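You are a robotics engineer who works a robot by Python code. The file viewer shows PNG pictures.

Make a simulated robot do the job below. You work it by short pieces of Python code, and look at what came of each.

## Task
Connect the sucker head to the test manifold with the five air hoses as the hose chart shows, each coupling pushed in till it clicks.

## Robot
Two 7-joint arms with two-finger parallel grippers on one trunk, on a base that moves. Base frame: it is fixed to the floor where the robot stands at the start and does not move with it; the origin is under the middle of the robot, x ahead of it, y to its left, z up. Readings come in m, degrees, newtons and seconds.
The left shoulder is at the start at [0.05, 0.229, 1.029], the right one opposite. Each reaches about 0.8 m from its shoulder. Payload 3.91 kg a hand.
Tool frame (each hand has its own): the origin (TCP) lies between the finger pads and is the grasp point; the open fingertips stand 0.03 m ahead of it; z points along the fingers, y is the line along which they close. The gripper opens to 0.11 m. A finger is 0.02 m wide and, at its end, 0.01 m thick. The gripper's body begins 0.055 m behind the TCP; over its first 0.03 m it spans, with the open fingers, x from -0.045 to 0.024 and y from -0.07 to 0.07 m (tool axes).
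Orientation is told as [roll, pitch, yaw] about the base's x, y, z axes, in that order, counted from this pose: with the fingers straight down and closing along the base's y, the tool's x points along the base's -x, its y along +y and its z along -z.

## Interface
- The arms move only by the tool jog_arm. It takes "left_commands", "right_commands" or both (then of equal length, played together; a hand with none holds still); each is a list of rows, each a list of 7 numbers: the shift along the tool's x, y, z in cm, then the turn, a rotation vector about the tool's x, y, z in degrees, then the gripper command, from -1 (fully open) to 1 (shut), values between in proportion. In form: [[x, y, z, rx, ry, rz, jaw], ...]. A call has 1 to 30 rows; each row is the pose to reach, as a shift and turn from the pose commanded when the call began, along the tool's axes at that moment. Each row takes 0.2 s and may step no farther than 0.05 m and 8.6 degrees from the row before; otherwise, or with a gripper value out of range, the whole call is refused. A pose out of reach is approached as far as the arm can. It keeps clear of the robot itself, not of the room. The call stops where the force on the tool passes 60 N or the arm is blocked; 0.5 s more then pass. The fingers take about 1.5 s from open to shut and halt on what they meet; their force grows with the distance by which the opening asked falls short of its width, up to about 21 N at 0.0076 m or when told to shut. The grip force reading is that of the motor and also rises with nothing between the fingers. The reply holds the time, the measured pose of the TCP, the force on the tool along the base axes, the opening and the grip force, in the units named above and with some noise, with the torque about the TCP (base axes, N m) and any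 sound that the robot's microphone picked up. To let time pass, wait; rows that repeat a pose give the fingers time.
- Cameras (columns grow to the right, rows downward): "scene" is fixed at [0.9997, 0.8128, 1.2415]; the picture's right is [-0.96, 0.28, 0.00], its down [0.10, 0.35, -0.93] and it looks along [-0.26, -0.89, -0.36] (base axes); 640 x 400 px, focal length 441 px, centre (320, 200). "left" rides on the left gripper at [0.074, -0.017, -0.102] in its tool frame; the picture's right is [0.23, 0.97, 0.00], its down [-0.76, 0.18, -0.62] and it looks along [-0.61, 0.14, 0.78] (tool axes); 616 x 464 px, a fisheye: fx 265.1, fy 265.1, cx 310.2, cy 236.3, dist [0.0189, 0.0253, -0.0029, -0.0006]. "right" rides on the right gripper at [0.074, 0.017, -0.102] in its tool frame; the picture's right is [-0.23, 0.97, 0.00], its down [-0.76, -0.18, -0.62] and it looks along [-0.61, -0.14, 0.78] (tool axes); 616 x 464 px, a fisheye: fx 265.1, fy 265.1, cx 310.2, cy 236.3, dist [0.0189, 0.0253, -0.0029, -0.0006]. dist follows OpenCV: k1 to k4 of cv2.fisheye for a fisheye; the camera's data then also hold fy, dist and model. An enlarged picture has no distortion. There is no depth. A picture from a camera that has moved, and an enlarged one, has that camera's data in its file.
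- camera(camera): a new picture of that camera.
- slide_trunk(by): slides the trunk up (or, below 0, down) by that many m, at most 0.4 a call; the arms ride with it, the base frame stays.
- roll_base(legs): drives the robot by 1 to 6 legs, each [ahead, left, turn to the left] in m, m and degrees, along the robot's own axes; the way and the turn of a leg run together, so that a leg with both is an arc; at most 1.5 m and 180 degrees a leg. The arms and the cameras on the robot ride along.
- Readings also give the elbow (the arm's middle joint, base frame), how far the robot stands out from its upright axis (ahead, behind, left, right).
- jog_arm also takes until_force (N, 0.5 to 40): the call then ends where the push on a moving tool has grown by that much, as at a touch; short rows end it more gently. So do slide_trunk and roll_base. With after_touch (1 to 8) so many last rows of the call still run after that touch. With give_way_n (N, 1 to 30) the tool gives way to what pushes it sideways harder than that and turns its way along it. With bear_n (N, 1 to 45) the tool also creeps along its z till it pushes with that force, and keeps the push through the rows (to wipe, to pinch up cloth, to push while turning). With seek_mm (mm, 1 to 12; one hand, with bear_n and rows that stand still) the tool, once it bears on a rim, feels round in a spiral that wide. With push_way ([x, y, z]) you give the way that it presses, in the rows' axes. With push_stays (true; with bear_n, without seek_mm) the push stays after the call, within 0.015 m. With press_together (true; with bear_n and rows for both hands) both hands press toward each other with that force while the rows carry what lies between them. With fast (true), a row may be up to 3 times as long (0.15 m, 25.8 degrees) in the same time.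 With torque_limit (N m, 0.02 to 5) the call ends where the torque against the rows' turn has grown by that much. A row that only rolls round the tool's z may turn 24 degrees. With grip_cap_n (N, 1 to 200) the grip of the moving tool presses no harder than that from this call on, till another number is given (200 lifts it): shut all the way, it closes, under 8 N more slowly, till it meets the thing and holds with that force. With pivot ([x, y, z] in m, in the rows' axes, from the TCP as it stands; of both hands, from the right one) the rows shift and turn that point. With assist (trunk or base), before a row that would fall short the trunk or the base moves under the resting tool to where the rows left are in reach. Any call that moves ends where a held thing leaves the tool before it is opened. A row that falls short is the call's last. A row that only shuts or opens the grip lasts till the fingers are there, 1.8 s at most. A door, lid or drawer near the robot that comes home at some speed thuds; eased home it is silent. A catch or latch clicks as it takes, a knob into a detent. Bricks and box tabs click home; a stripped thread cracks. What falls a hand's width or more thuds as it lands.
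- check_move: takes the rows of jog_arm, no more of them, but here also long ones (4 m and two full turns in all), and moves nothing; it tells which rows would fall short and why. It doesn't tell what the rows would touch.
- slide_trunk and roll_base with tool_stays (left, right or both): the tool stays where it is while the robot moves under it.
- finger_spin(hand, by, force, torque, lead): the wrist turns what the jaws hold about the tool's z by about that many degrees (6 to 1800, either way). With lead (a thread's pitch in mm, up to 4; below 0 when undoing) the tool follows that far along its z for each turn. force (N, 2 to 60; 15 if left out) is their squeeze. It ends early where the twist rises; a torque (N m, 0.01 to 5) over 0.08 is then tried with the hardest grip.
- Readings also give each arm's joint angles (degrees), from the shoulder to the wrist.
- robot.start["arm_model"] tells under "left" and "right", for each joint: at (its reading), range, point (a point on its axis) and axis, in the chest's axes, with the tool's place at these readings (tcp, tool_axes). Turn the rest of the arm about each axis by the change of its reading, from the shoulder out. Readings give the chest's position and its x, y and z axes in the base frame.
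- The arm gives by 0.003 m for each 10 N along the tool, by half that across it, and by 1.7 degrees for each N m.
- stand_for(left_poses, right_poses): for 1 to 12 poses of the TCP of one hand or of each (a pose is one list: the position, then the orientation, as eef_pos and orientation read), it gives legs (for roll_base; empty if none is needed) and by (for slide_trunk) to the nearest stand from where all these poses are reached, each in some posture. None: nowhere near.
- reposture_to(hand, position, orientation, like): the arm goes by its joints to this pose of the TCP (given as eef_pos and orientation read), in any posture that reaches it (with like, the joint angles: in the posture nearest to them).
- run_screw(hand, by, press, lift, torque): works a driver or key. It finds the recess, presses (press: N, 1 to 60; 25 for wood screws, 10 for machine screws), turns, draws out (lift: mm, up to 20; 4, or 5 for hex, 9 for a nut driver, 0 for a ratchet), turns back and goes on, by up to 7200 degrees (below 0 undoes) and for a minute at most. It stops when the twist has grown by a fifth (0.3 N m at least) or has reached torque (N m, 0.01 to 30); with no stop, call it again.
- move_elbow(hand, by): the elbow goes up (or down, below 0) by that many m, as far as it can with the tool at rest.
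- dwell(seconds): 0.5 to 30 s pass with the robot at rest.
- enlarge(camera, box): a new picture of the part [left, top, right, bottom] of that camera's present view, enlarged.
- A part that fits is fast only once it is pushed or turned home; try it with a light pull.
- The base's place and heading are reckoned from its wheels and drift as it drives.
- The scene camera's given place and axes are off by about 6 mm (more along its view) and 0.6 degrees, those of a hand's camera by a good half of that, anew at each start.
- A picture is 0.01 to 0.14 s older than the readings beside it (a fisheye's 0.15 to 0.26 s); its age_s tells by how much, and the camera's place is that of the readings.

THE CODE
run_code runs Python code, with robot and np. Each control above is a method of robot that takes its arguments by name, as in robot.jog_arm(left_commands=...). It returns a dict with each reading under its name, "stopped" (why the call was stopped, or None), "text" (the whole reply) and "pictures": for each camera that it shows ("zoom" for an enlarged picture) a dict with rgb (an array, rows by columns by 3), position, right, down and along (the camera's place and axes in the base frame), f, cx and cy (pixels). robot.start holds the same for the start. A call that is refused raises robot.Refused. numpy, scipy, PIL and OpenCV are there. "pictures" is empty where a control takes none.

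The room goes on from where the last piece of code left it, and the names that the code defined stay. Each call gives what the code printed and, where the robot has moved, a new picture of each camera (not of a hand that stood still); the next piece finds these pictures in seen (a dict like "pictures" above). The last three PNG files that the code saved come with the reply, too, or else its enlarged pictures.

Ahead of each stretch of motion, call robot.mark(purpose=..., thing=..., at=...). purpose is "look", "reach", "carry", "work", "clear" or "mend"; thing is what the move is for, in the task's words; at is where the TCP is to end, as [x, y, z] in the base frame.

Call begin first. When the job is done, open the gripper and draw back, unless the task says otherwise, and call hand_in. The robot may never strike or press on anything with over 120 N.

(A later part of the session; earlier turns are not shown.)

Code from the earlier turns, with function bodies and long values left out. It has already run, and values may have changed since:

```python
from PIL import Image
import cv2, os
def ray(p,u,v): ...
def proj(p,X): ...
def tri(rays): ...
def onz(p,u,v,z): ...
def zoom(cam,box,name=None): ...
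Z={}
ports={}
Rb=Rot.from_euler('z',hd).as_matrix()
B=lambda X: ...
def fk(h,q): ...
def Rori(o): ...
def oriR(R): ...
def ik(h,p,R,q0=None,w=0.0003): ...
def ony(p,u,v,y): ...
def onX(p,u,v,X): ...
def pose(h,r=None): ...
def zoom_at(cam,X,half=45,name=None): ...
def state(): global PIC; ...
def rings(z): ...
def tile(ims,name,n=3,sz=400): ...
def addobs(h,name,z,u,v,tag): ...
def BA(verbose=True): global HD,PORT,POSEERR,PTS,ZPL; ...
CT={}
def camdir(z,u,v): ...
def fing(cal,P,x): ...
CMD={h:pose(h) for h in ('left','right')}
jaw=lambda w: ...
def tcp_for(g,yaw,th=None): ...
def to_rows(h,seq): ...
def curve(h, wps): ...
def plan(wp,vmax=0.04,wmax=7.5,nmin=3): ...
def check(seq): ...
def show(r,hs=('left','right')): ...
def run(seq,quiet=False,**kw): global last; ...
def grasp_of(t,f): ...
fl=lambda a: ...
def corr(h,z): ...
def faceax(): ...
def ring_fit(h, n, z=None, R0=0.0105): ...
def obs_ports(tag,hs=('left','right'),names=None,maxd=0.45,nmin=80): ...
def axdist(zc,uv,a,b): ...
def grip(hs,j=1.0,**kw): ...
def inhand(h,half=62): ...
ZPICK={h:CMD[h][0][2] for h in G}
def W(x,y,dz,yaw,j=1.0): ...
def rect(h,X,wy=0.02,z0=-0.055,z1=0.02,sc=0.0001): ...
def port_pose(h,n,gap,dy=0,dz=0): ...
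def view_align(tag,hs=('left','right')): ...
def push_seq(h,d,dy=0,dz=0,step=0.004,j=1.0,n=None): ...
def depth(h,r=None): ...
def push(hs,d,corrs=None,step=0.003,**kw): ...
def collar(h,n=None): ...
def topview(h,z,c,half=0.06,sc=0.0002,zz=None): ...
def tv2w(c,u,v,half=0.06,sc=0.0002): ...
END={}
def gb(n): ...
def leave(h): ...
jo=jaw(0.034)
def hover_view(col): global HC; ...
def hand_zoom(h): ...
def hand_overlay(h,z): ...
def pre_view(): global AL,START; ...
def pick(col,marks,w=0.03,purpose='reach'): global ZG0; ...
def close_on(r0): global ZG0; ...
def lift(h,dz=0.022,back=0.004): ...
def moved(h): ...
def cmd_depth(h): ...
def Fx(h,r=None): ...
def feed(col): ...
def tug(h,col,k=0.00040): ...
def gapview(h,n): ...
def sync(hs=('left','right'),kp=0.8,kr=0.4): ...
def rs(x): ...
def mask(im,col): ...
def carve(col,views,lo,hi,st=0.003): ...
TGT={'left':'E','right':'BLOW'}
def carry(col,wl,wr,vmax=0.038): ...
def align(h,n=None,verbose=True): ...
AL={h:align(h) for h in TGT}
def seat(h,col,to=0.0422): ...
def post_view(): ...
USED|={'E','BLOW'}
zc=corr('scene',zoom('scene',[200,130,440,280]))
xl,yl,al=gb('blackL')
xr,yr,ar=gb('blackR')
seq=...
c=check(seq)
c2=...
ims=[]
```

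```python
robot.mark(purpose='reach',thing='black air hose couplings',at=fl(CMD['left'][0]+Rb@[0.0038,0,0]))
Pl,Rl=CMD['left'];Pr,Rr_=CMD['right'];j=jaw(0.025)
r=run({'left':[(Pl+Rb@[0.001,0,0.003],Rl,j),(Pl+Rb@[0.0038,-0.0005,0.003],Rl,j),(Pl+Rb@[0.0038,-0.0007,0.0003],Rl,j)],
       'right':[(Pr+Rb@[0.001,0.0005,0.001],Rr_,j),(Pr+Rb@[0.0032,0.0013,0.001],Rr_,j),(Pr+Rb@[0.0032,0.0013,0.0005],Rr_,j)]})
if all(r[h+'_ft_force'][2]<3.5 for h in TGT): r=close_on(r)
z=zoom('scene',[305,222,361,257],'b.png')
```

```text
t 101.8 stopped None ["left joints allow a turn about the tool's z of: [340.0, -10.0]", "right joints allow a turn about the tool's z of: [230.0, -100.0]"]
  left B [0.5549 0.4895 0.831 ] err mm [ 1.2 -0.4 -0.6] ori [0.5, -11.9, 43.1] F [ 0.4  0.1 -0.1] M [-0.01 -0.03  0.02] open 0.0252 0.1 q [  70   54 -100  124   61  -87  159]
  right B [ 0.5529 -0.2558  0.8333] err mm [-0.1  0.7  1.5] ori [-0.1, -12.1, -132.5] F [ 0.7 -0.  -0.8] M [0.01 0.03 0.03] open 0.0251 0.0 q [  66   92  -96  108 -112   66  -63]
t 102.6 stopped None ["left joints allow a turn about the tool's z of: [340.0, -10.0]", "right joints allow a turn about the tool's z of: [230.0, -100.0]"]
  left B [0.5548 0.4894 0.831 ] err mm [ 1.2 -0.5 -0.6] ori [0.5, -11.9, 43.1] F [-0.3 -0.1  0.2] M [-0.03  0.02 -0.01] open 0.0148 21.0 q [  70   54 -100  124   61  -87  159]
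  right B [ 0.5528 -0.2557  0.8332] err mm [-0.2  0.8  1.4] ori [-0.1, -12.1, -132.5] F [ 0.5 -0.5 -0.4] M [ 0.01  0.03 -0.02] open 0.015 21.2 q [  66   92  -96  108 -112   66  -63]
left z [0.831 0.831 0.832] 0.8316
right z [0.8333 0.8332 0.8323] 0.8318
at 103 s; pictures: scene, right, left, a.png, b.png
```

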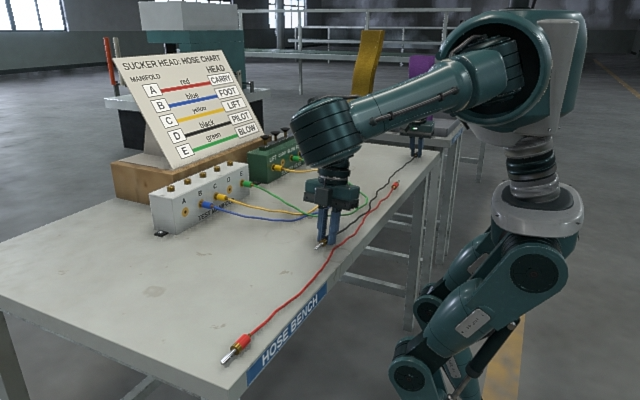

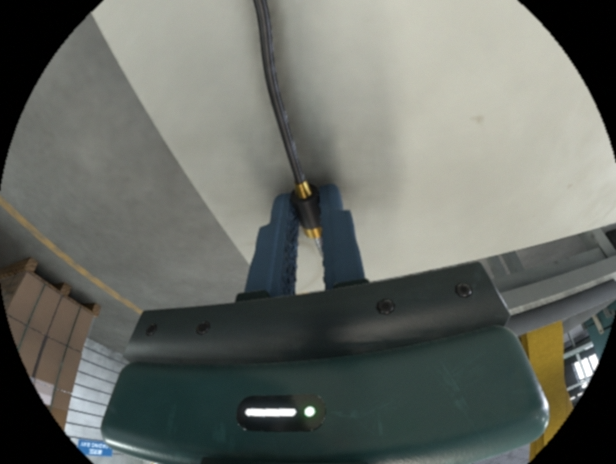

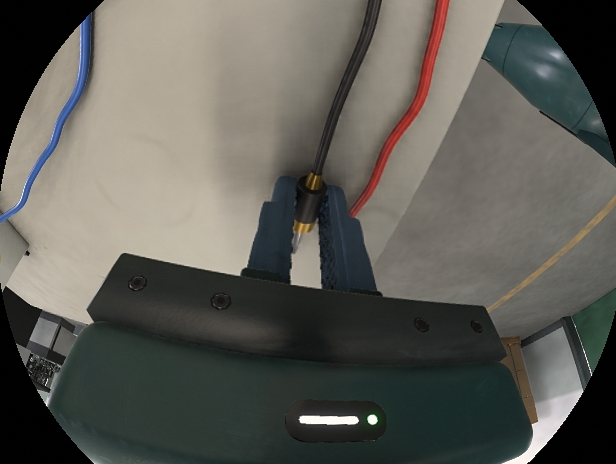

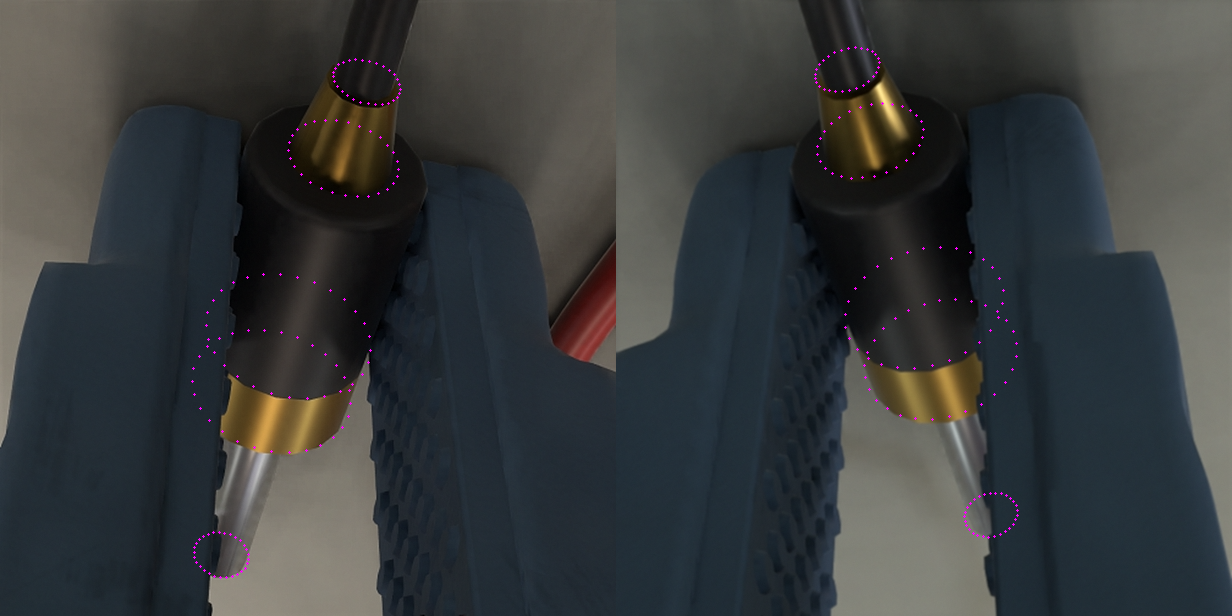

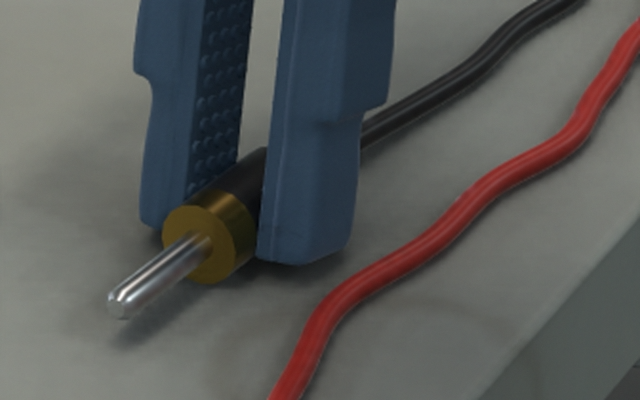

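```python
TGT={'left':'D','right':'PILOT'}
P=CMD['right'][0].copy();P[2]=0.8319;CMD['right']=(P,CMD['right'][1]);ZPICK['right']=0.8319
sync(kp=0.0,kr=0.5)
r=carry('black',[W(0.565,0.48,0.11,80),W(0.67,0.465,0.165,55),W(0.76,0.425,0.13,6),W(0.797,0.411,0.054,0)],
 [W(0.565,-0.235,0.11,-85),W(0.67,-0.19,0.165,-55),W(0.76,-0.065,0.13,-6),W(0.797,-0.027,0.054,0)],vmax=0.046)
```

```text
{'left': 32, 'right': 32} every row is in reach
t 104.1 stopped None ["left joints allow a turn about the tool's z of: [340.0, -10.0]", "right joints allow a turn about the tool's z of: [230.0, -100.0]"]
  left B [0.5556 0.4863 0.8549] err mm [2.3 0.3 1.5] ori [0.5, -11.9, 43.1] F [ 0.9 -0.1 -0.3] M [ 0.03 -0.02  0.  ] open 0.0148 21.0 q [ 72  54 -98 126  64 -90 159]
  right B [ 0.5527 -0.2526  0.8539] err mm [-0.3 -0.1  0. ] ori [-0.1, -12.1, -132.5] F [-0.5 -0.9 -0.3] M [0.02 0.02 0.  ] open 0.015 21.3 q [  67   94  -94  111 -111   70  -64]
left in-hand shift px 0 0 0.95
right in-hand shift px 0 0 0.97
t 110.7 stopped None ["left joints allow a turn about the tool's z of: [220.0, -130.0]", "right joints allow a turn about the tool's z of: [320.0, -30.0]"]
  left B [0.8068 0.4096 0.8728] err mm [-0.8 -0.7  1. ] ori [0.1, -12.1, -42.0] F [-0.1  0.4 -0.7] M [-0.01 -0.03 -0.02] open 0.0148 20.8 q [ 79  27 -92  73  73 -72  48]
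  right B [ 0.807  -0.0259  0.8744] err mm [ 0.8 -0.6  1.7] ori [0.0, -12.0, -42.1] F [-0.3 -0.4 -0.8] M [0.01 0.01 0.01] open 0.015 20.4 q [  75   45  -87   78 -106   71 -143]
t 111.4 stopped None ["left joints allow a turn about the tool's z of: [220.0, -130.0]", "right joints allow a turn about the tool's z of: [320.0, -30.0]"]
  left B [0.8119 0.4098 0.8702] err mm [-0.7 -0.4  1.8] ori [0.1, -12.1, -42.0] F [ 0.1 -0.  -0.5] M [-0.05  0.01  0.  ] open 0.0148 20.8 q [ 78  26 -92  71  74 -71  47]
  right B [ 0.8119 -0.027   0.8703] err mm [ 0.4 -1.8  1.4] ori [0.0, -12.0, -42.1] F [-0.6 -0.5 -0.1] M [0. 0. 0.] open 0.015 21.4 q [  75   44  -87   76 -106   70 -144]
left D port-tip mm [ 7.85 -1.44 -0.5 ] rings {'A': 120, 'D': 46, 'E': 86} cost 2.1 vis TCP-CMD [-1.7  0.9  0.5] ori [  0.02 -12.14 -41.84]
right PILOT port-tip mm [ 6.24 -0.07 -1.78] rings {'CARRY': 120, 'FOOT': 85, 'PILOT': 52} cost 8.0 vis TCP-CMD [-0.1  0.6  2. ] ori [  0.16 -11.92 -42.08]
left in-hand shift px -1 -1 0.83
right in-hand shift px 0 -1 0.84
at 111 s; pictures: scene, right, left, a.png, b.png
```

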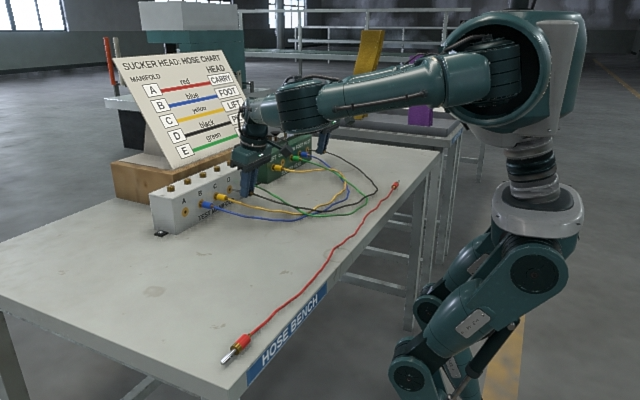

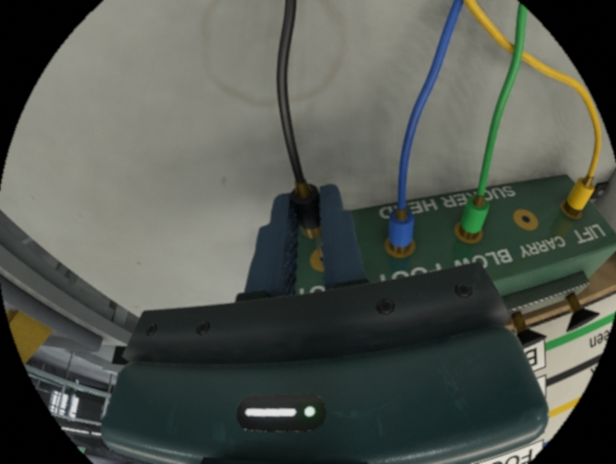

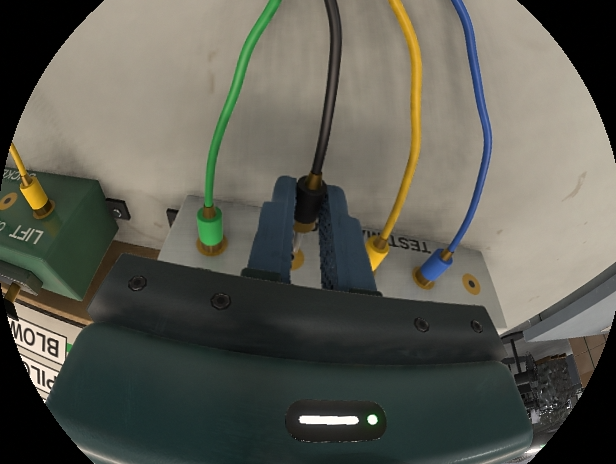

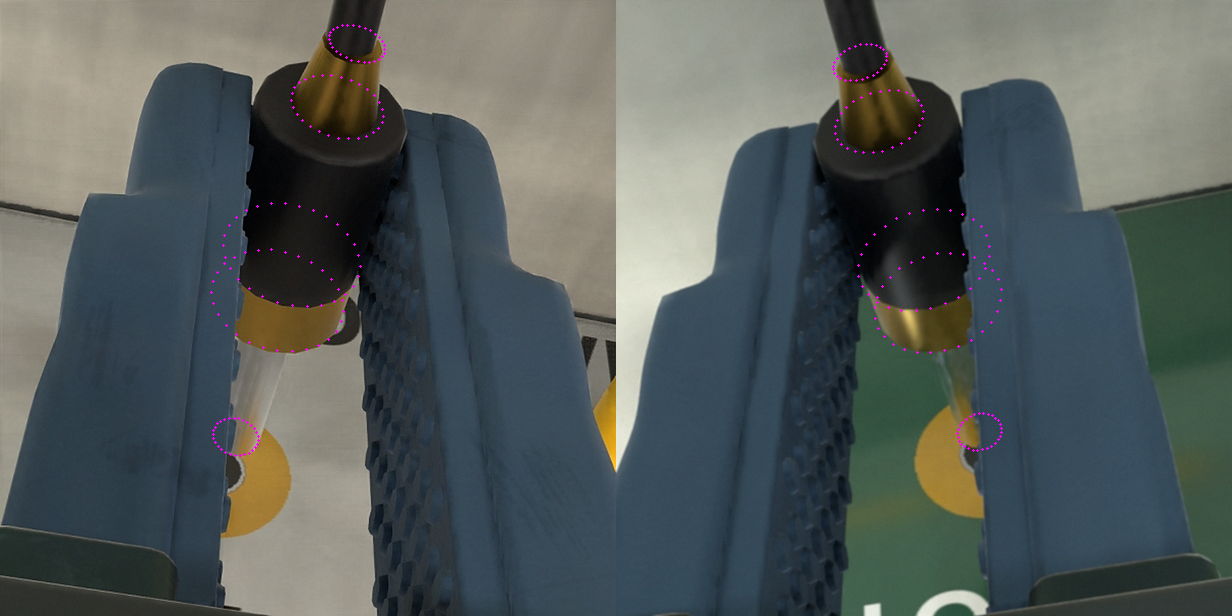

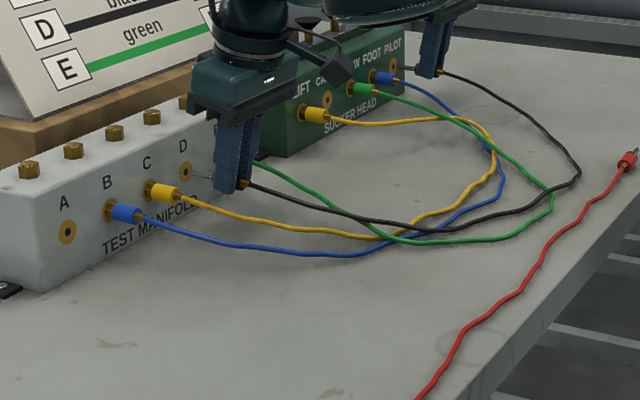

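```python
def seat(h,col,to=0.0422):
    robot.mark(purpose='work',thing=f"push {col} coupling into port {TGT[h]} till it clicks",at=fl(port_pose(h,TGT[h],-0.032)[0]))
    r=push([h],{h:to-cmd_depth(h)},step=0.004,until_force=32)
    if 'snap' not in r['text'] or r['stopped']: return False
    return tug(h,col,k=0.0004 if h=='left' else 0.00042)
r=feed('black')
ok=(not r['stopped']) and seat('left','black',0.0412) and seat('right','black',0.0412)
print(ok);post_view()
```

```text
t 113.1 stopped None ["left joints allow a turn about the tool's z of: [210.0, -130.0]", "right joints allow a turn about the tool's z of: [340.0, -20.0]"]
  left B [0.8309 0.4072 0.868 ] err mm [-1.5 -1.6  0.1] ori [0.1, -12.0, -41.8] F [-2.6  0.5 -0.1] M [0.04 0.03 0.04] open 0.0148 21.3 q [ 79  22 -93  64  76 -70  43]
  right B [ 0.8296 -0.025   0.8708] err mm [-0.1  0.3  3.7] ori [0.2, -12.0, -41.9] F [-3.9  2.1  2.3] M [ 0.05 -0.04  0.1 ] open 0.015 20.8 q [  75   41  -86   70 -105   70 -147]
depth mm {'left': np.float64(10.5), 'right': np.float64(11.9)}
t 115.1 stopped None ["left joints allow a turn about the tool's z of: [200.0, -140.0]", 'heard: snap']
  left B [0.8523 0.4091 0.869 ] err mm [-9.4  0.4  1.1] ori [0.1, -10.4, -42.0] F [-23.7   1.9   2.5] M [0.03 0.55 0.  ] open 0.015 21.0 q [ 79  17 -92  52  78 -71  36]
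depth mm {'left': np.float64(31.8)}
t 115.9 stopped None ["left joints allow a turn about the tool's z of: [210.0, -130.0]"]
  left B [0.852  0.4098 0.8674] err mm [ 0.9  1.1 -0.5] ori [-0.1, -12.0, -42.0] F [ 2.6  1.1 -1.2] M [-0.01  0.11  0.  ] open 0.0151 20.8 q [ 79  19 -92  56  76 -70  38]
depth mm {'left': np.float64(31.6)}
t 116.5 stopped None ["left joints allow a turn about the tool's z of: [210.0, -130.0]"]
  left B [0.8488 0.4082 0.8672] err mm [-2.4 -0.5 -0.7] ori [-0.1, -12.1, -42.0] F [ 0.4  0.3 -0.9] M [-0.01  0.01 -0.02] open 0.0339 0.0 q [ 79  19 -92  56  76 -70  38]
t 118.5 stopped None ["right joints allow a turn about the tool's z of: [330.0, -20.0]", 'heard: snap']
  right B [ 0.8474 -0.0251  0.869 ] err mm [-11.5   0.3   1.9] ori [0.1, -10.4, -42.0] F [-24.1   3.2   4.8] M [0.09 0.53 0.06] open 0.0149 20.7 q [  76   36  -86   60 -102   71 -153]
depth mm {'right': np.float64(29.7)}
t 119.4 stopped None ["right joints allow a turn about the tool's z of: [330.0, -20.0]"]
  right B [ 0.8479 -0.0262  0.8683] err mm [ 0.2 -0.8  1.2] ori [0.0, -11.6, -42.1] F [-2.8  1.1  2. ] M [-0.    0.23  0.  ] open 0.0148 21.1 q [  76   38  -86   63 -104   70 -151]
depth mm {'right': np.float64(30.1)}
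False
at 119 s; pictures: scene, right, left, a.png, b.png
```

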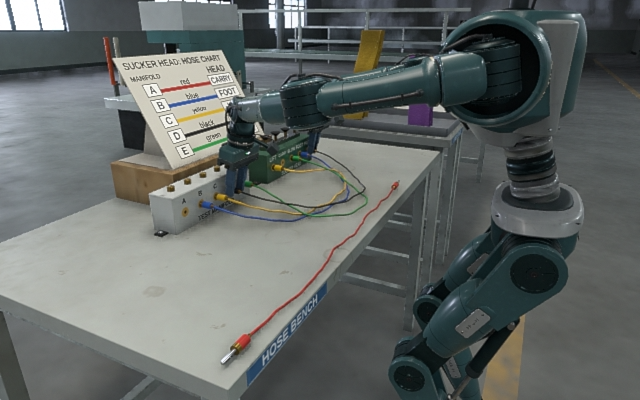

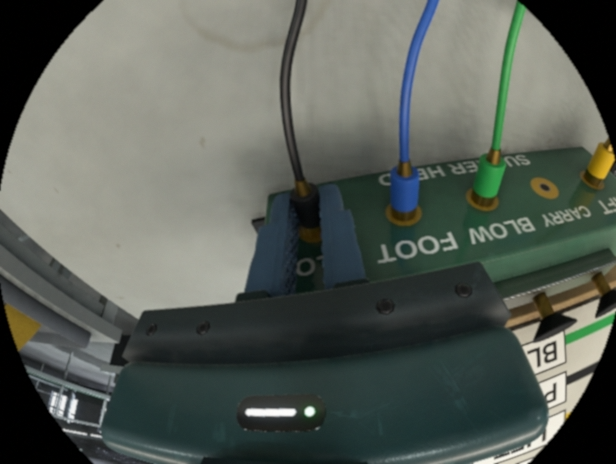

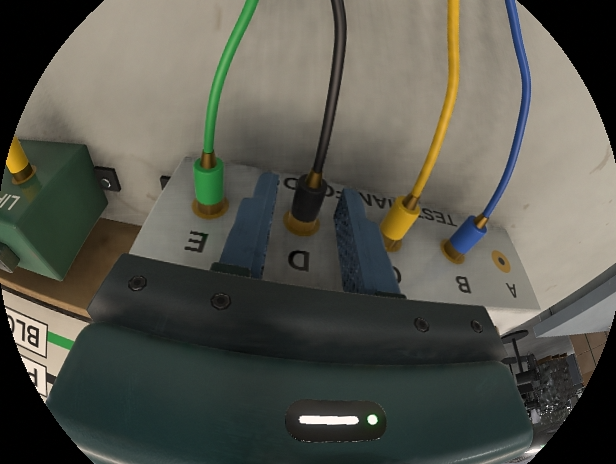

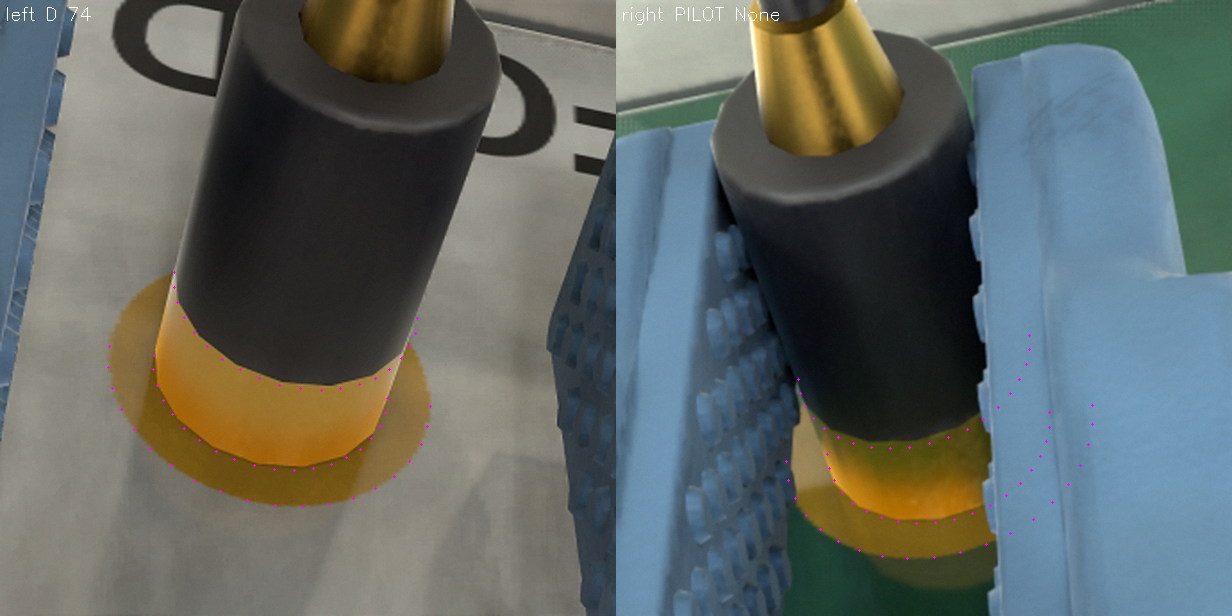

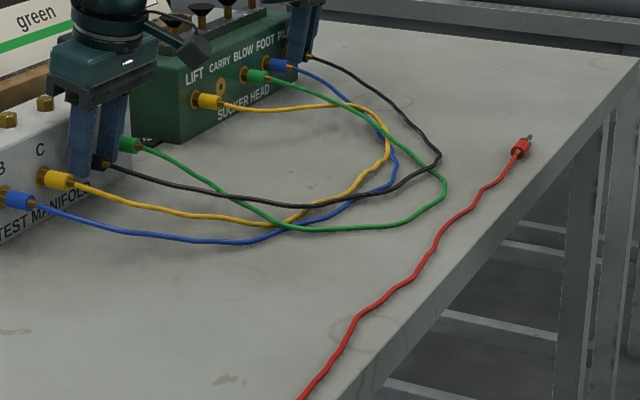

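```python
ok=tug('right','black',k=0.00048);print(ok)
state();Image.fromarray(gapview('right','PILOT')).save('c.png')
if ok:
    USED|={'D','PILOT'}
    zc=corr('scene',zoom('scene',[200,130,440,280]));print(B(onz(zc,531,136,ZPL)),B(onz(zc,514,158,ZPL)),B(END['redR'][0]),B(END['redR'][1]))
    sync(kp=0.5,kr=0.3)
    xl,yl,al=gb('redL');xr,yr,ar=gb('redR');yl-=0.004
    wl=[leave('left'),W(0.72,0.60,0.10,42,jo),W(xl,yl,0.035,al,jaw(0.032))];wr=[leave('right'),W(0.69,0.02,0.11,-45,jo),W(xr,yr,0.035,ar,jaw(0.032))]
    seq=plan({'left':wl,'right':wr},vmax=0.046,wmax=8)
    c=check(seq);c2=check(plan({'left':wl+[W(xl,yl,0,al,jo)],'right':wr+[W(xr,yr,0,ar,jo)]},vmax=0.046,wmax=8))
    if 'every row' in c['text'] and 'every row' in c2['text']:
        robot.mark(purpose='reach',thing='red air hose couplings',at=fl(W(xl,yl,0,al)[0]))
        r=run(seq);hover_view('red')
```

```text
t 119.8 stopped None ["right joints allow a turn about the tool's z of: [330.0, -20.0]"]
  right B [ 0.8476 -0.0262  0.8682] err mm [ 2.5 -0.8  1.1] ori [0.1, -12.2, -42.0] F [ 5.9  0.3 -1.6] M [-0.01  0.04 -0.01] open 0.0148 20.9 q [  75   38  -86   64 -104   70 -150]
depth mm {'right': np.float64(29.9)}
t 120.8 stopped None ["right joints allow a turn about the tool's z of: [330.0, -20.0]"]
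  right B [ 0.8463 -0.0258  0.8694] err mm [ 1.2 -0.4  2.3] ori [0.1, -12.1, -42.0] F [0.4 0.1 0.4] M [ 0.01 -0.    0.  ] open 0.0336 0.0 q [  76   38  -86   64 -104   70 -150]
True
[0.5264 0.0453 0.8065] [0.5222 0.1234 0.8065] [0.5246 0.0454 0.8065] [0.5224 0.1132 0.8065]
{'left': 27, 'right': 27} every row is in reach
{'left': 30, 'right': 30} every row is in reach
t 126.7 stopped None ["left joints allow a turn about the tool's z of: [270.0, -70.0]", "right joints allow a turn about the tool's z of: [180.0, -180.0]"]
  left B [0.5239 0.8419 0.868 ] err mm [ 1.7 -1.2  1.7] ori [-0.3, -12.0, 48.7] F [ 0.1 -0.3 -0.5] M [-0.01  0.   -0.03] open 0.0339 0.1 q [ 70  96 -94  99  75 -67  97]
  right B [0.5217 0.0989 0.8658] err mm [-1.2  0.1 -0.5] ori [0.1, -12.1, -130.1] F [-0.1  0.4 -0.5] M [-0.   -0.04 -0.02] open 0.031 0.1 q [  64   41  -90  131 -117  102   -1]
left cam-implied TCP - CMD [-0.8  0.1  0.9]
right cam-implied TCP - CMD [0.1 0.4 0.8]
at 127 s; pictures: scene, right, left, c.png, a.png, b.png
```

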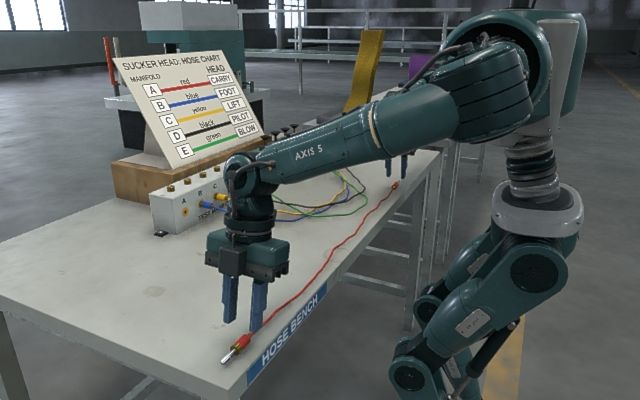

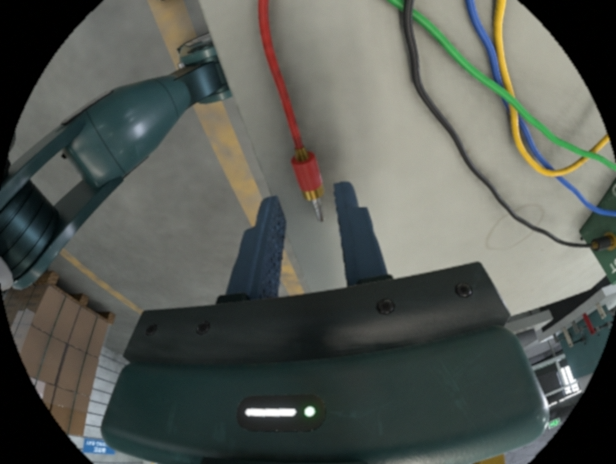

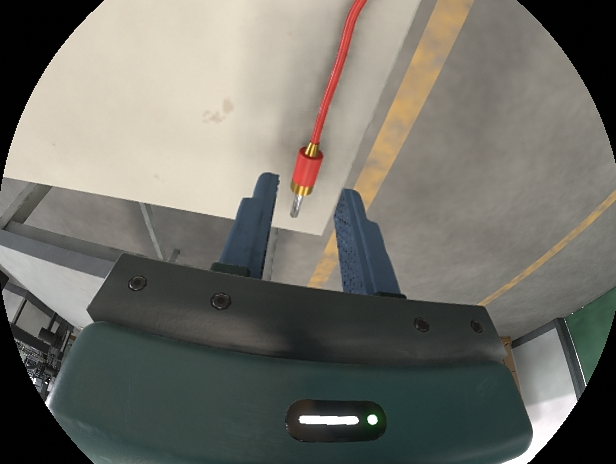

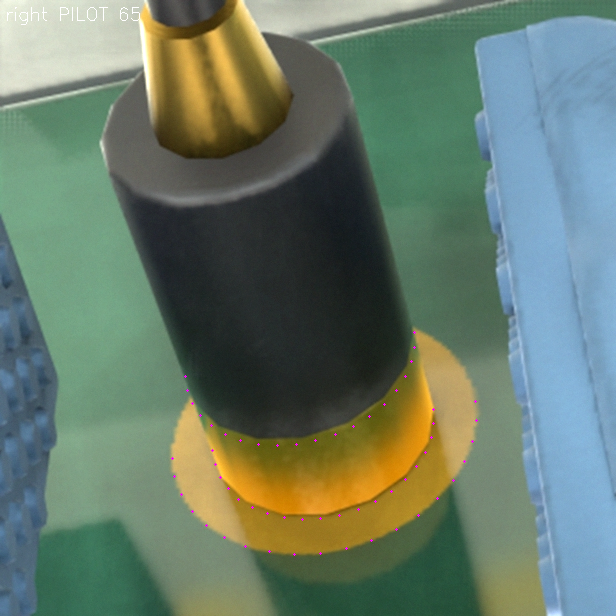

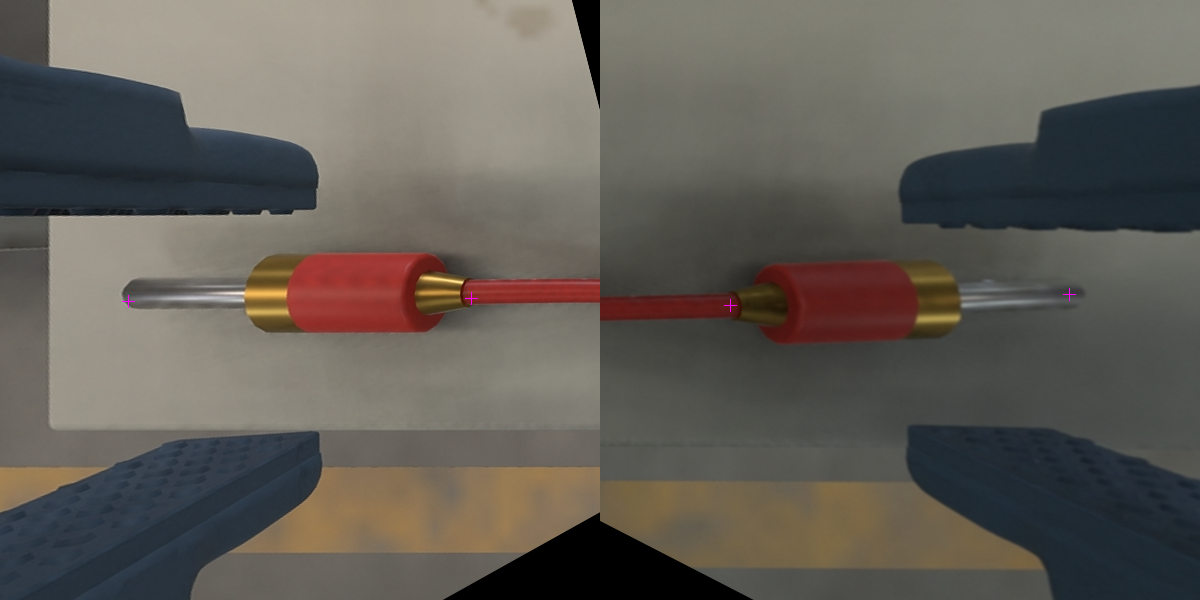

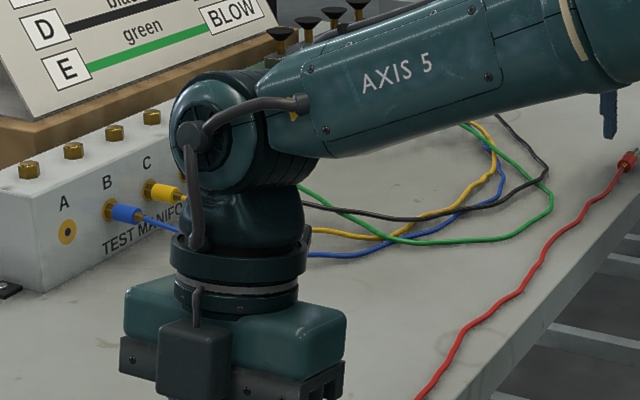

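```python
ZA=0.8057
r=pick('red',{'left':((125,294),(467,292)),'right':((481,294),(138,306))},w=0.03)
```

```text
redL 0.5247 0.8529 90.3 len 0.0684
redR 0.5225 0.0912 -88.0 len 0.0686
t 127.8 stopped None ["left joints allow a turn about the tool's z of: [270.0, -70.0]", "right joints allow a turn about the tool's z of: [190.0, -180.0]"]
  left B [0.5236 0.8468 0.8324] err mm [-1.2 -0.5  0.7] ori [-0.3, -12.0, 48.7] F [ 0.6  1.2 -0.3] M [-0.02 -0.04  0.  ] open 0.0298 0.1 q [ 66  93 -96  95  75 -61  98]
  right B [0.5222 0.0961 0.8317] err mm [-0.1 -0.6 -0. ] ori [0.0, -12.1, -130.0] F [ 0.4 -1.7  4.9] M [-0.01  0.06  0.01] open 0.031 0.1 q [  60   41  -93  128 -122   98   -2]
at 128 s; pictures: scene, right, left
```

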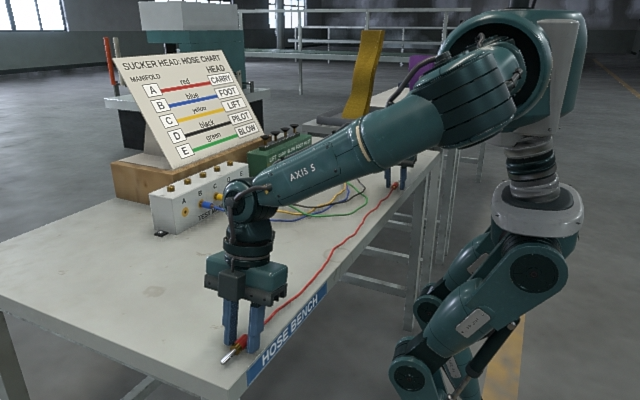

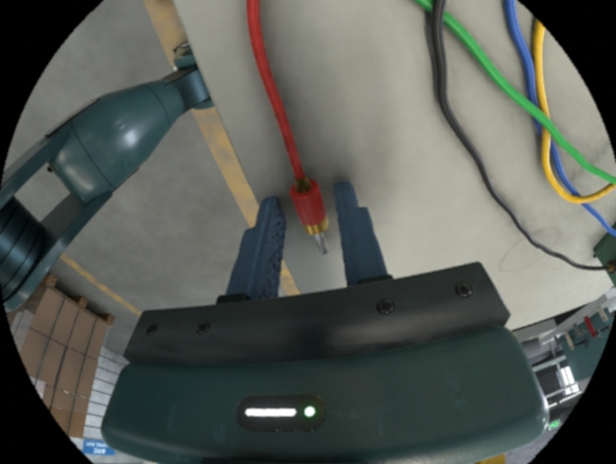

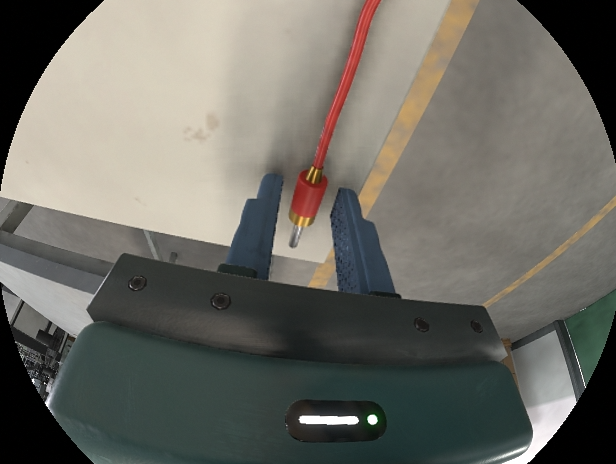

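```python
Pl,Rl=CMD['left'];Pr,Rr_=CMD['right']
Pl=Pl+Rb@[0,-0.001,-0.0008];Pr=Pr+Rb@[0,0.001,0.0016]
r=run({'left':[(Pl,Rl,jaw(0.025)),(Pl,Rl,1.0)],'right':[(Pr,Rr_,jaw(0.025)),(Pr,Rr_,1.0)]})
state()
for h in TGT: print(h,r[h+'_eef_pos'][2],(PIC[h]['position']-CMD[h][1]@CT[h][0])[2])
ZPICK={'left':0.8318,'right':0.8313}
for h in TGT:
    P=CMD[h][0].copy();P[2]=ZPICK[h];CMD[h]=(P,CMD[h][1])
ZG0={h:hand_zoom(h) for h in TGT}
tile([hand_overlay(h,ZG0[h]) for h in TGT],'a.png',2,616)
```

```text
t 128.5 stopped None ["left joints allow a turn about the tool's z of: [270.0, -70.0]", "right joints allow a turn about the tool's z of: [180.0, -180.0]"]
  left B [0.5247 0.845  0.8313] err mm [-0.1 -1.3  0.4] ori [-0.3, -12.0, 48.7] F [-0.4 -0.3  0.5] M [0.03 0.01 0.01] open 0.015 21.3 q [ 66  93 -96  95  75 -61  98]
  right B [0.5216 0.0962 0.8317] err mm [-0.7 -1.5 -1.6] ori [0.0, -12.2, -130.0] F [0.7 1.  0.7] M [-0.01  0.01 -0.03] open 0.0147 20.9 q [  60   41  -93  128 -122   98   -2]
left 0.8313 0.8321034836460329
right 0.8317 0.8310034836460329
at 129 s; pictures: scene, right, left, a.png
```

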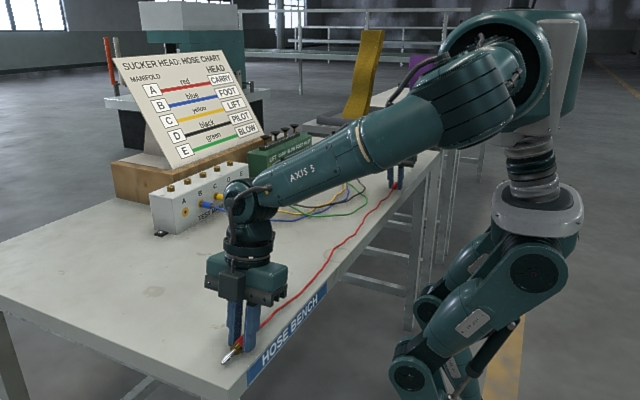

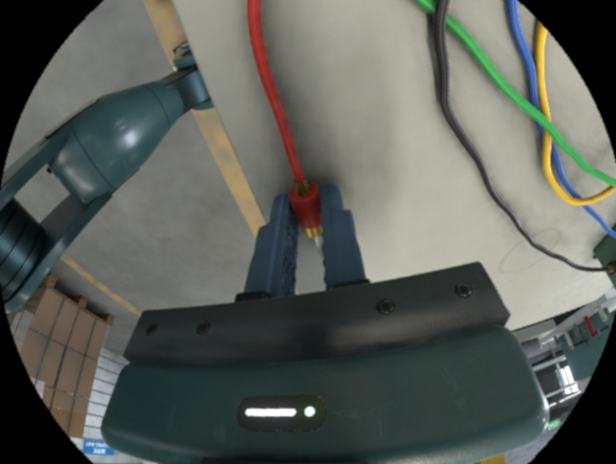

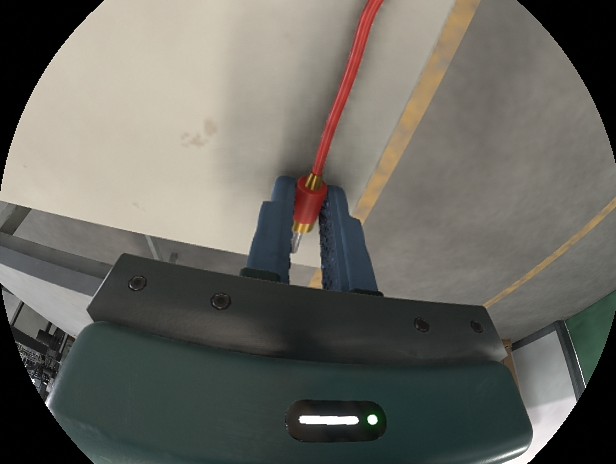

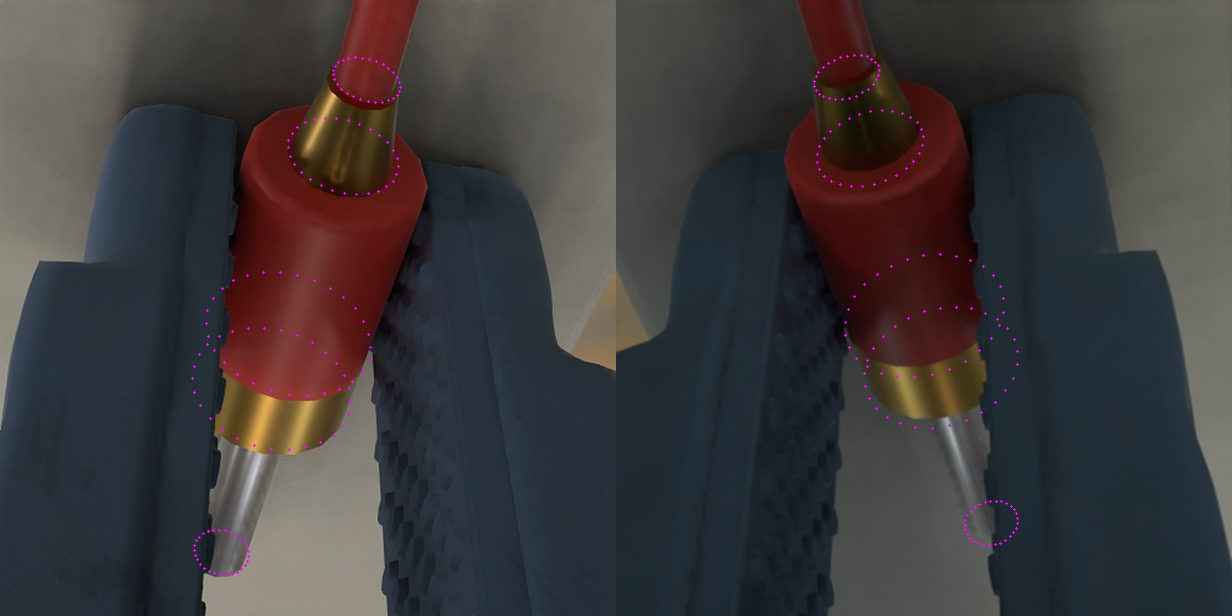

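```python
TGT={'left':'A','right':'CARRY'}
sync(kp=0.0,kr=0.5)
r=carry('red',[W(0.545,0.822,0.11,82),W(0.66,0.765,0.175,53),W(0.762,0.62,0.135,8),W(0.799,0.577,0.054,0)],
 [W(0.545,0.10,0.11,-80),W(0.66,0.11,0.175,-53),W(0.767,0.135,0.135,-8),W(0.801,0.14,0.056,0)],vmax=0.049,wmax=8.4)
```

```text
Traceback (most recent call last):
  File "code57", line 4, in <module>
    r=carry('red',[W(0.545,0.822,0.11,82),W(0.66,0.765,0.175,53),W(0.762,0.62,0.135,8),W(0.799,0.577,0.054,0)],
TypeError: carry() got an unexpected keyword argument 'wmax'. Did you mean 'vmax'?
at 129 s; pictures: none, as the robot has not moved
```

```python
r=carry('red',[W(0.545,0.822,0.11,80),W(0.66,0.765,0.175,48),W(0.762,0.62,0.135,10),W(0.799,0.577,0.054,0)],
 [W(0.545,0.10,0.11,-78),W(0.66,0.11,0.175,-48),W(0.767,0.135,0.135,-10),W(0.801,0.14,0.056,0)],vmax=0.049)
```

```text
{'left': 28, 'right': 28} every row is in reach
t 129.8 stopped None ["left joints allow a turn about the tool's z of: [270.0, -70.0]", "right joints allow a turn about the tool's z of: [180.0, -180.0]"]
  left B [0.5237 0.8415 0.8543] err mm [-1.1 -0.9  0.5] ori [-0.3, -12.0, 48.7] F [-0.3  0.  -1. ] M [0.01 0.01 0.01] open 0.0149 21.2 q [ 68  95 -94  98  75 -64  98]
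  right B [0.523  0.101  0.8545] err mm [ 0.9 -0.7  1.2] ori [0.0, -12.1, -130.0] F [-0.4 -1.  -0.7] M [-0.02 -0.01  0.03] open 0.0146 21.7 q [  62   40  -91  129 -118  101   -1]
left in-hand shift px 0 1 0.95
right in-hand shift px 0 1 0.92
t 135.7 stopped None ["left joints allow a turn about the tool's z of: [200.0, -150.0]", "right joints allow a turn about the tool's z of: [320.0, -40.0]"]
  left B [0.8118 0.5738 0.8657] err mm [-1.3 -1.5 -3.1] ori [-0.1, -11.9, -41.9] F [-0.2 -0.1 -0.4] M [ 0.01  0.01 -0.01] open 0.0149 20.4 q [ 75  43 -87  69  77 -69  26]
  right B [0.8127 0.1402 0.8681] err mm [ 0.8  0.4 -0.2] ori [0.0, -12.2, -41.9] F [ 0.6 -0.2  0.2] M [ 0.02 -0.01  0.02] open 0.0147 20.9 q [  79   23  -94   72 -107   72 -126]
left A port-tip mm [ 7.28 -2.17  1.79] rings {'B': 83} cost 0.2 vis TCP-CMD [-1.1  1.8 -1.6] ori [ -0.13 -11.99 -41.88]
right CARRY port-tip mm [ 4.89 -1.14  0.19] rings {'LIFT': 89, 'CARRY': 56} cost 1.0 vis TCP-CMD [ 1.4  1.7 -0.1] ori [ -0.08 -12.02 -41.99]
left in-hand shift px -1 0 0.91
right in-hand shift px 1 0 0.88
at 136 s; pictures: scene, right, left, a.png, b.png
```

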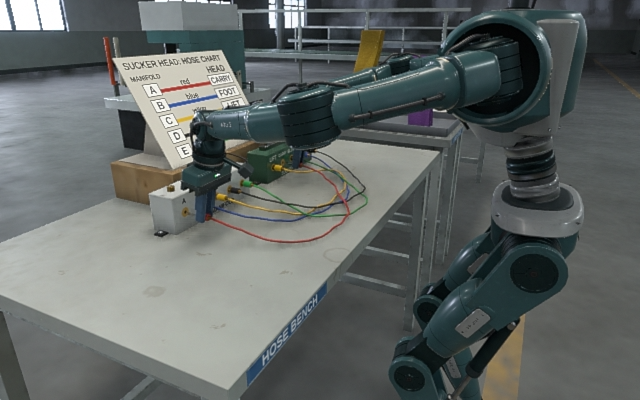

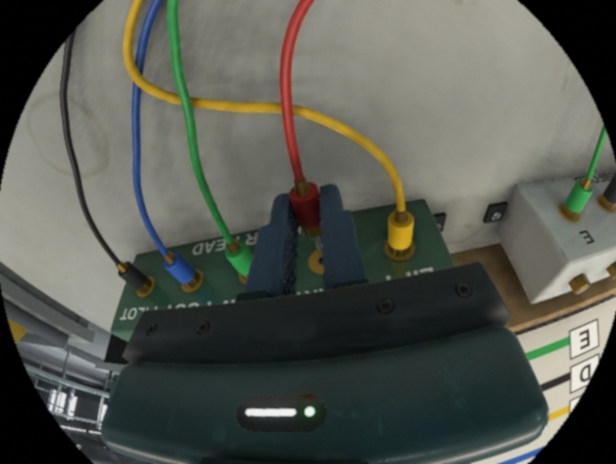

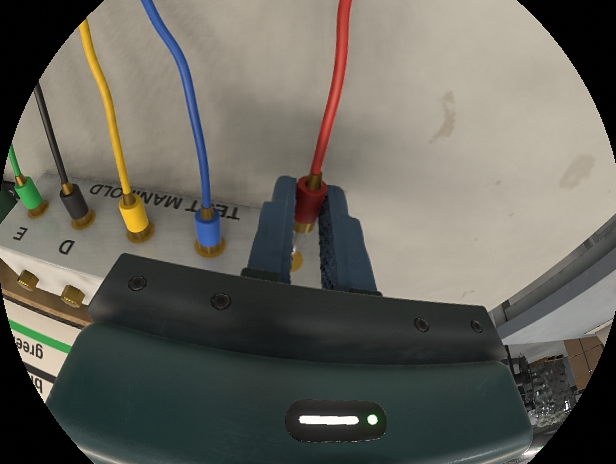

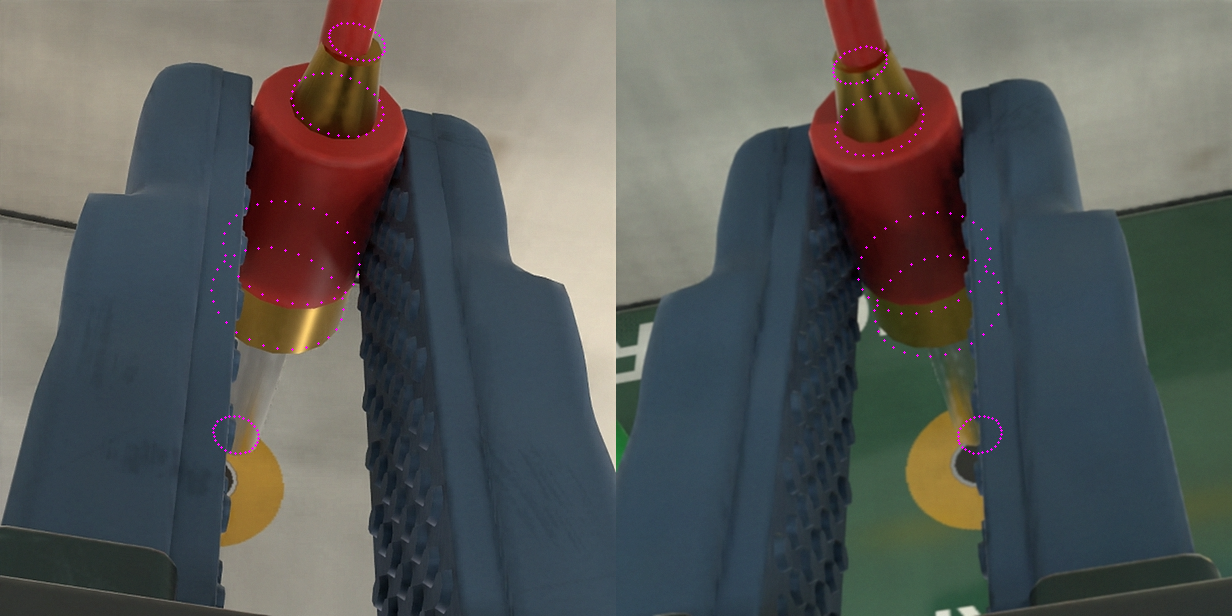

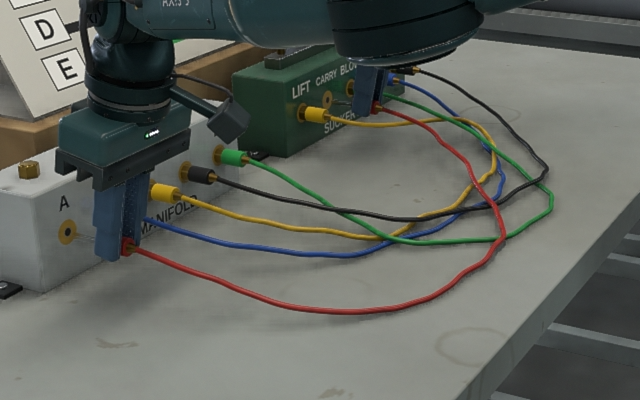

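```python
nx,ey=faceax();ims=[]
for h,(z0,uv0) in {'left':(Z['s_man'],(255,275)),'right':(Z['s_head'],(319,253))}.items():
    n=TGT[h];z=zoom_at('scene',ports[n]-nx*0.015,24);zc=corr('scene',z)
    o,d=ray(z0,*uv0);off=proj(z,o+d)[0]-proj(zc,PORT[n])[0]
    tip=PORT[n]-AL[h][0]*nx-AL[h][1]*ey-[0,0,AL[h][2]]
    im=np.clip(z['rgb']*1.5,0,255).astype(np.uint8)
    for p in proj(zc,[PORT[n]]+[tip-nx*s for s in (0,0.005,0.01,0.015,0.02,0.06,0.068)])+off: cv2.circle(im,tuple((p-0.5).round().astype(int)),2,(255,0,255),-1)
    ims.append(im)
tile(ims,'a.png',2,640)
```

```text
at 136 s; pictures: a.png
```

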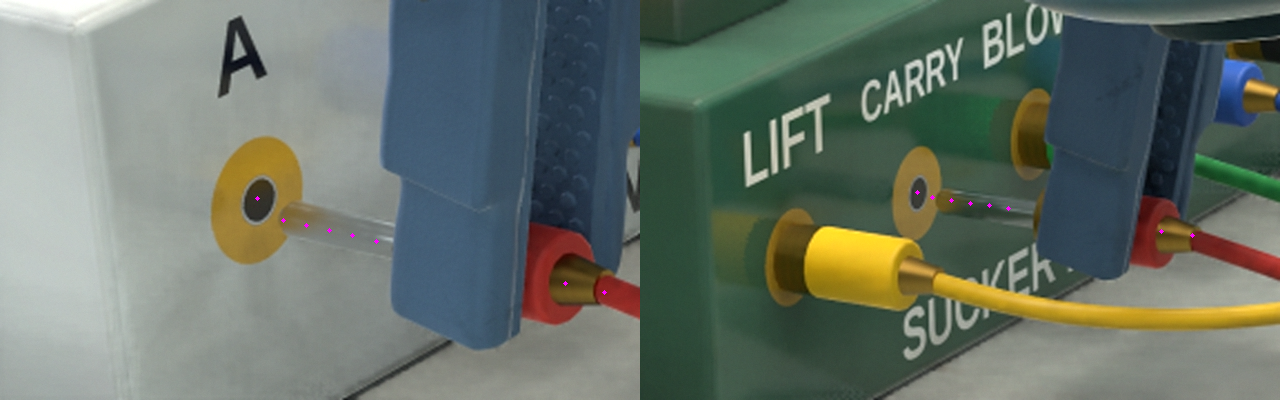

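```python
AL['left']=np.array([0.0073,-0.0018,0.0012]);AL['right']=np.array([0.0049,-0.0009,0.0002]);START={h:(CMD[h][0].copy(),AL[h][0]) for h in AL}
r=feed('red')
ok=(not r['stopped']) and seat('left','red',0.0410) and seat('right','red',0.0422)
print(ok);post_view()
```

```text
t 137.3 stopped None ["left joints allow a turn about the tool's z of: [190.0, -150.0]", "right joints allow a turn about the tool's z of: [320.0, -40.0]"]
  left B [0.8322 0.573  0.8675] err mm [-0.2 -0.4 -2.5] ori [0.0, -12.0, -41.7] F [-4.5  0.   2.8] M [ 0.02 -0.01  0.05] open 0.0149 21.1 q [ 76  39 -86  62  78 -69  23]
  right B [0.8277 0.138  0.8695] err mm [-1.2 -0.9  1. ] ori [0.1, -11.8, -41.9] F [-1.7  1.7 -2.9] M [0.   0.19 0.03] open 0.0147 21.4 q [  79   21  -93   66 -106   72 -130]
depth mm {'left': np.float64(11.8), 'right': np.float64(10.8)}
t 139.3 stopped None ["left joints allow a turn about the tool's z of: [180.0, -160.0]", 'heard: snap']
  left B [0.8527 0.5744 0.8683] err mm [-8.7  1.1 -1.7] ori [0.2, -10.1, -42.0] F [-24.   -0.7   3.8] M [-0.02  0.55 -0.01] open 0.0155 21.2 q [ 76  32 -85  49  80 -71  16]
depth mm {'left': np.float64(32.3)}
t 140.4 stopped None ["left joints allow a turn about the tool's z of: [190.0, -150.0]"]
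  left B [0.8517 0.5741 0.8675] err mm [ 1.   0.8 -2.5] ori [0.1, -11.9, -41.9] F [ 4.7  1.7 -2.5] M [0.02 0.06 0.05] open 0.0149 20.9 q [ 76  34 -85  54  78 -69  19]
depth mm {'left': np.float64(31.4)}
t 141.8 stopped None ["left joints allow a turn about the tool's z of: [190.0, -150.0]"]
  left B [0.8522 0.5741 0.8677] err mm [ 1.5  0.8 -2.3] ori [0.0, -11.8, -41.9] F [-0.  -0.3 -0.4] M [-0.02  0.01  0.01] open 0.0341 0.1 q [ 76  34 -85  53  78 -69  18]
t 143.8 stopped None ["right joints allow a turn about the tool's z of: [320.0, -30.0]", 'heard: snap']
  right B [0.8506 0.1391 0.8702] err mm [-8.4  0.3  1.7] ori [-0.2, -10.9, -42.0] F [-22.1  -2.2   2.8] M [-0.08  0.39 -0.03] open 0.0147 21.2 q [  79   16  -92   55 -104   72 -137]
depth mm {'right': np.float64(33.8)}
t 144.6 stopped None ["right joints allow a turn about the tool's z of: [330.0, -30.0]"]
  right B [0.8489 0.1393 0.8685] err mm [0.3 0.5 0. ] ori [0.0, -11.7, -41.9] F [-1.1  1.4 -2. ] M [0.07 0.16 0.06] open 0.0146 20.6 q [  79   18  -92   58 -104   71 -135]
depth mm {'right': np.float64(32.1)}
False
at 145 s; pictures: scene, right, left, a.png, b.png
```

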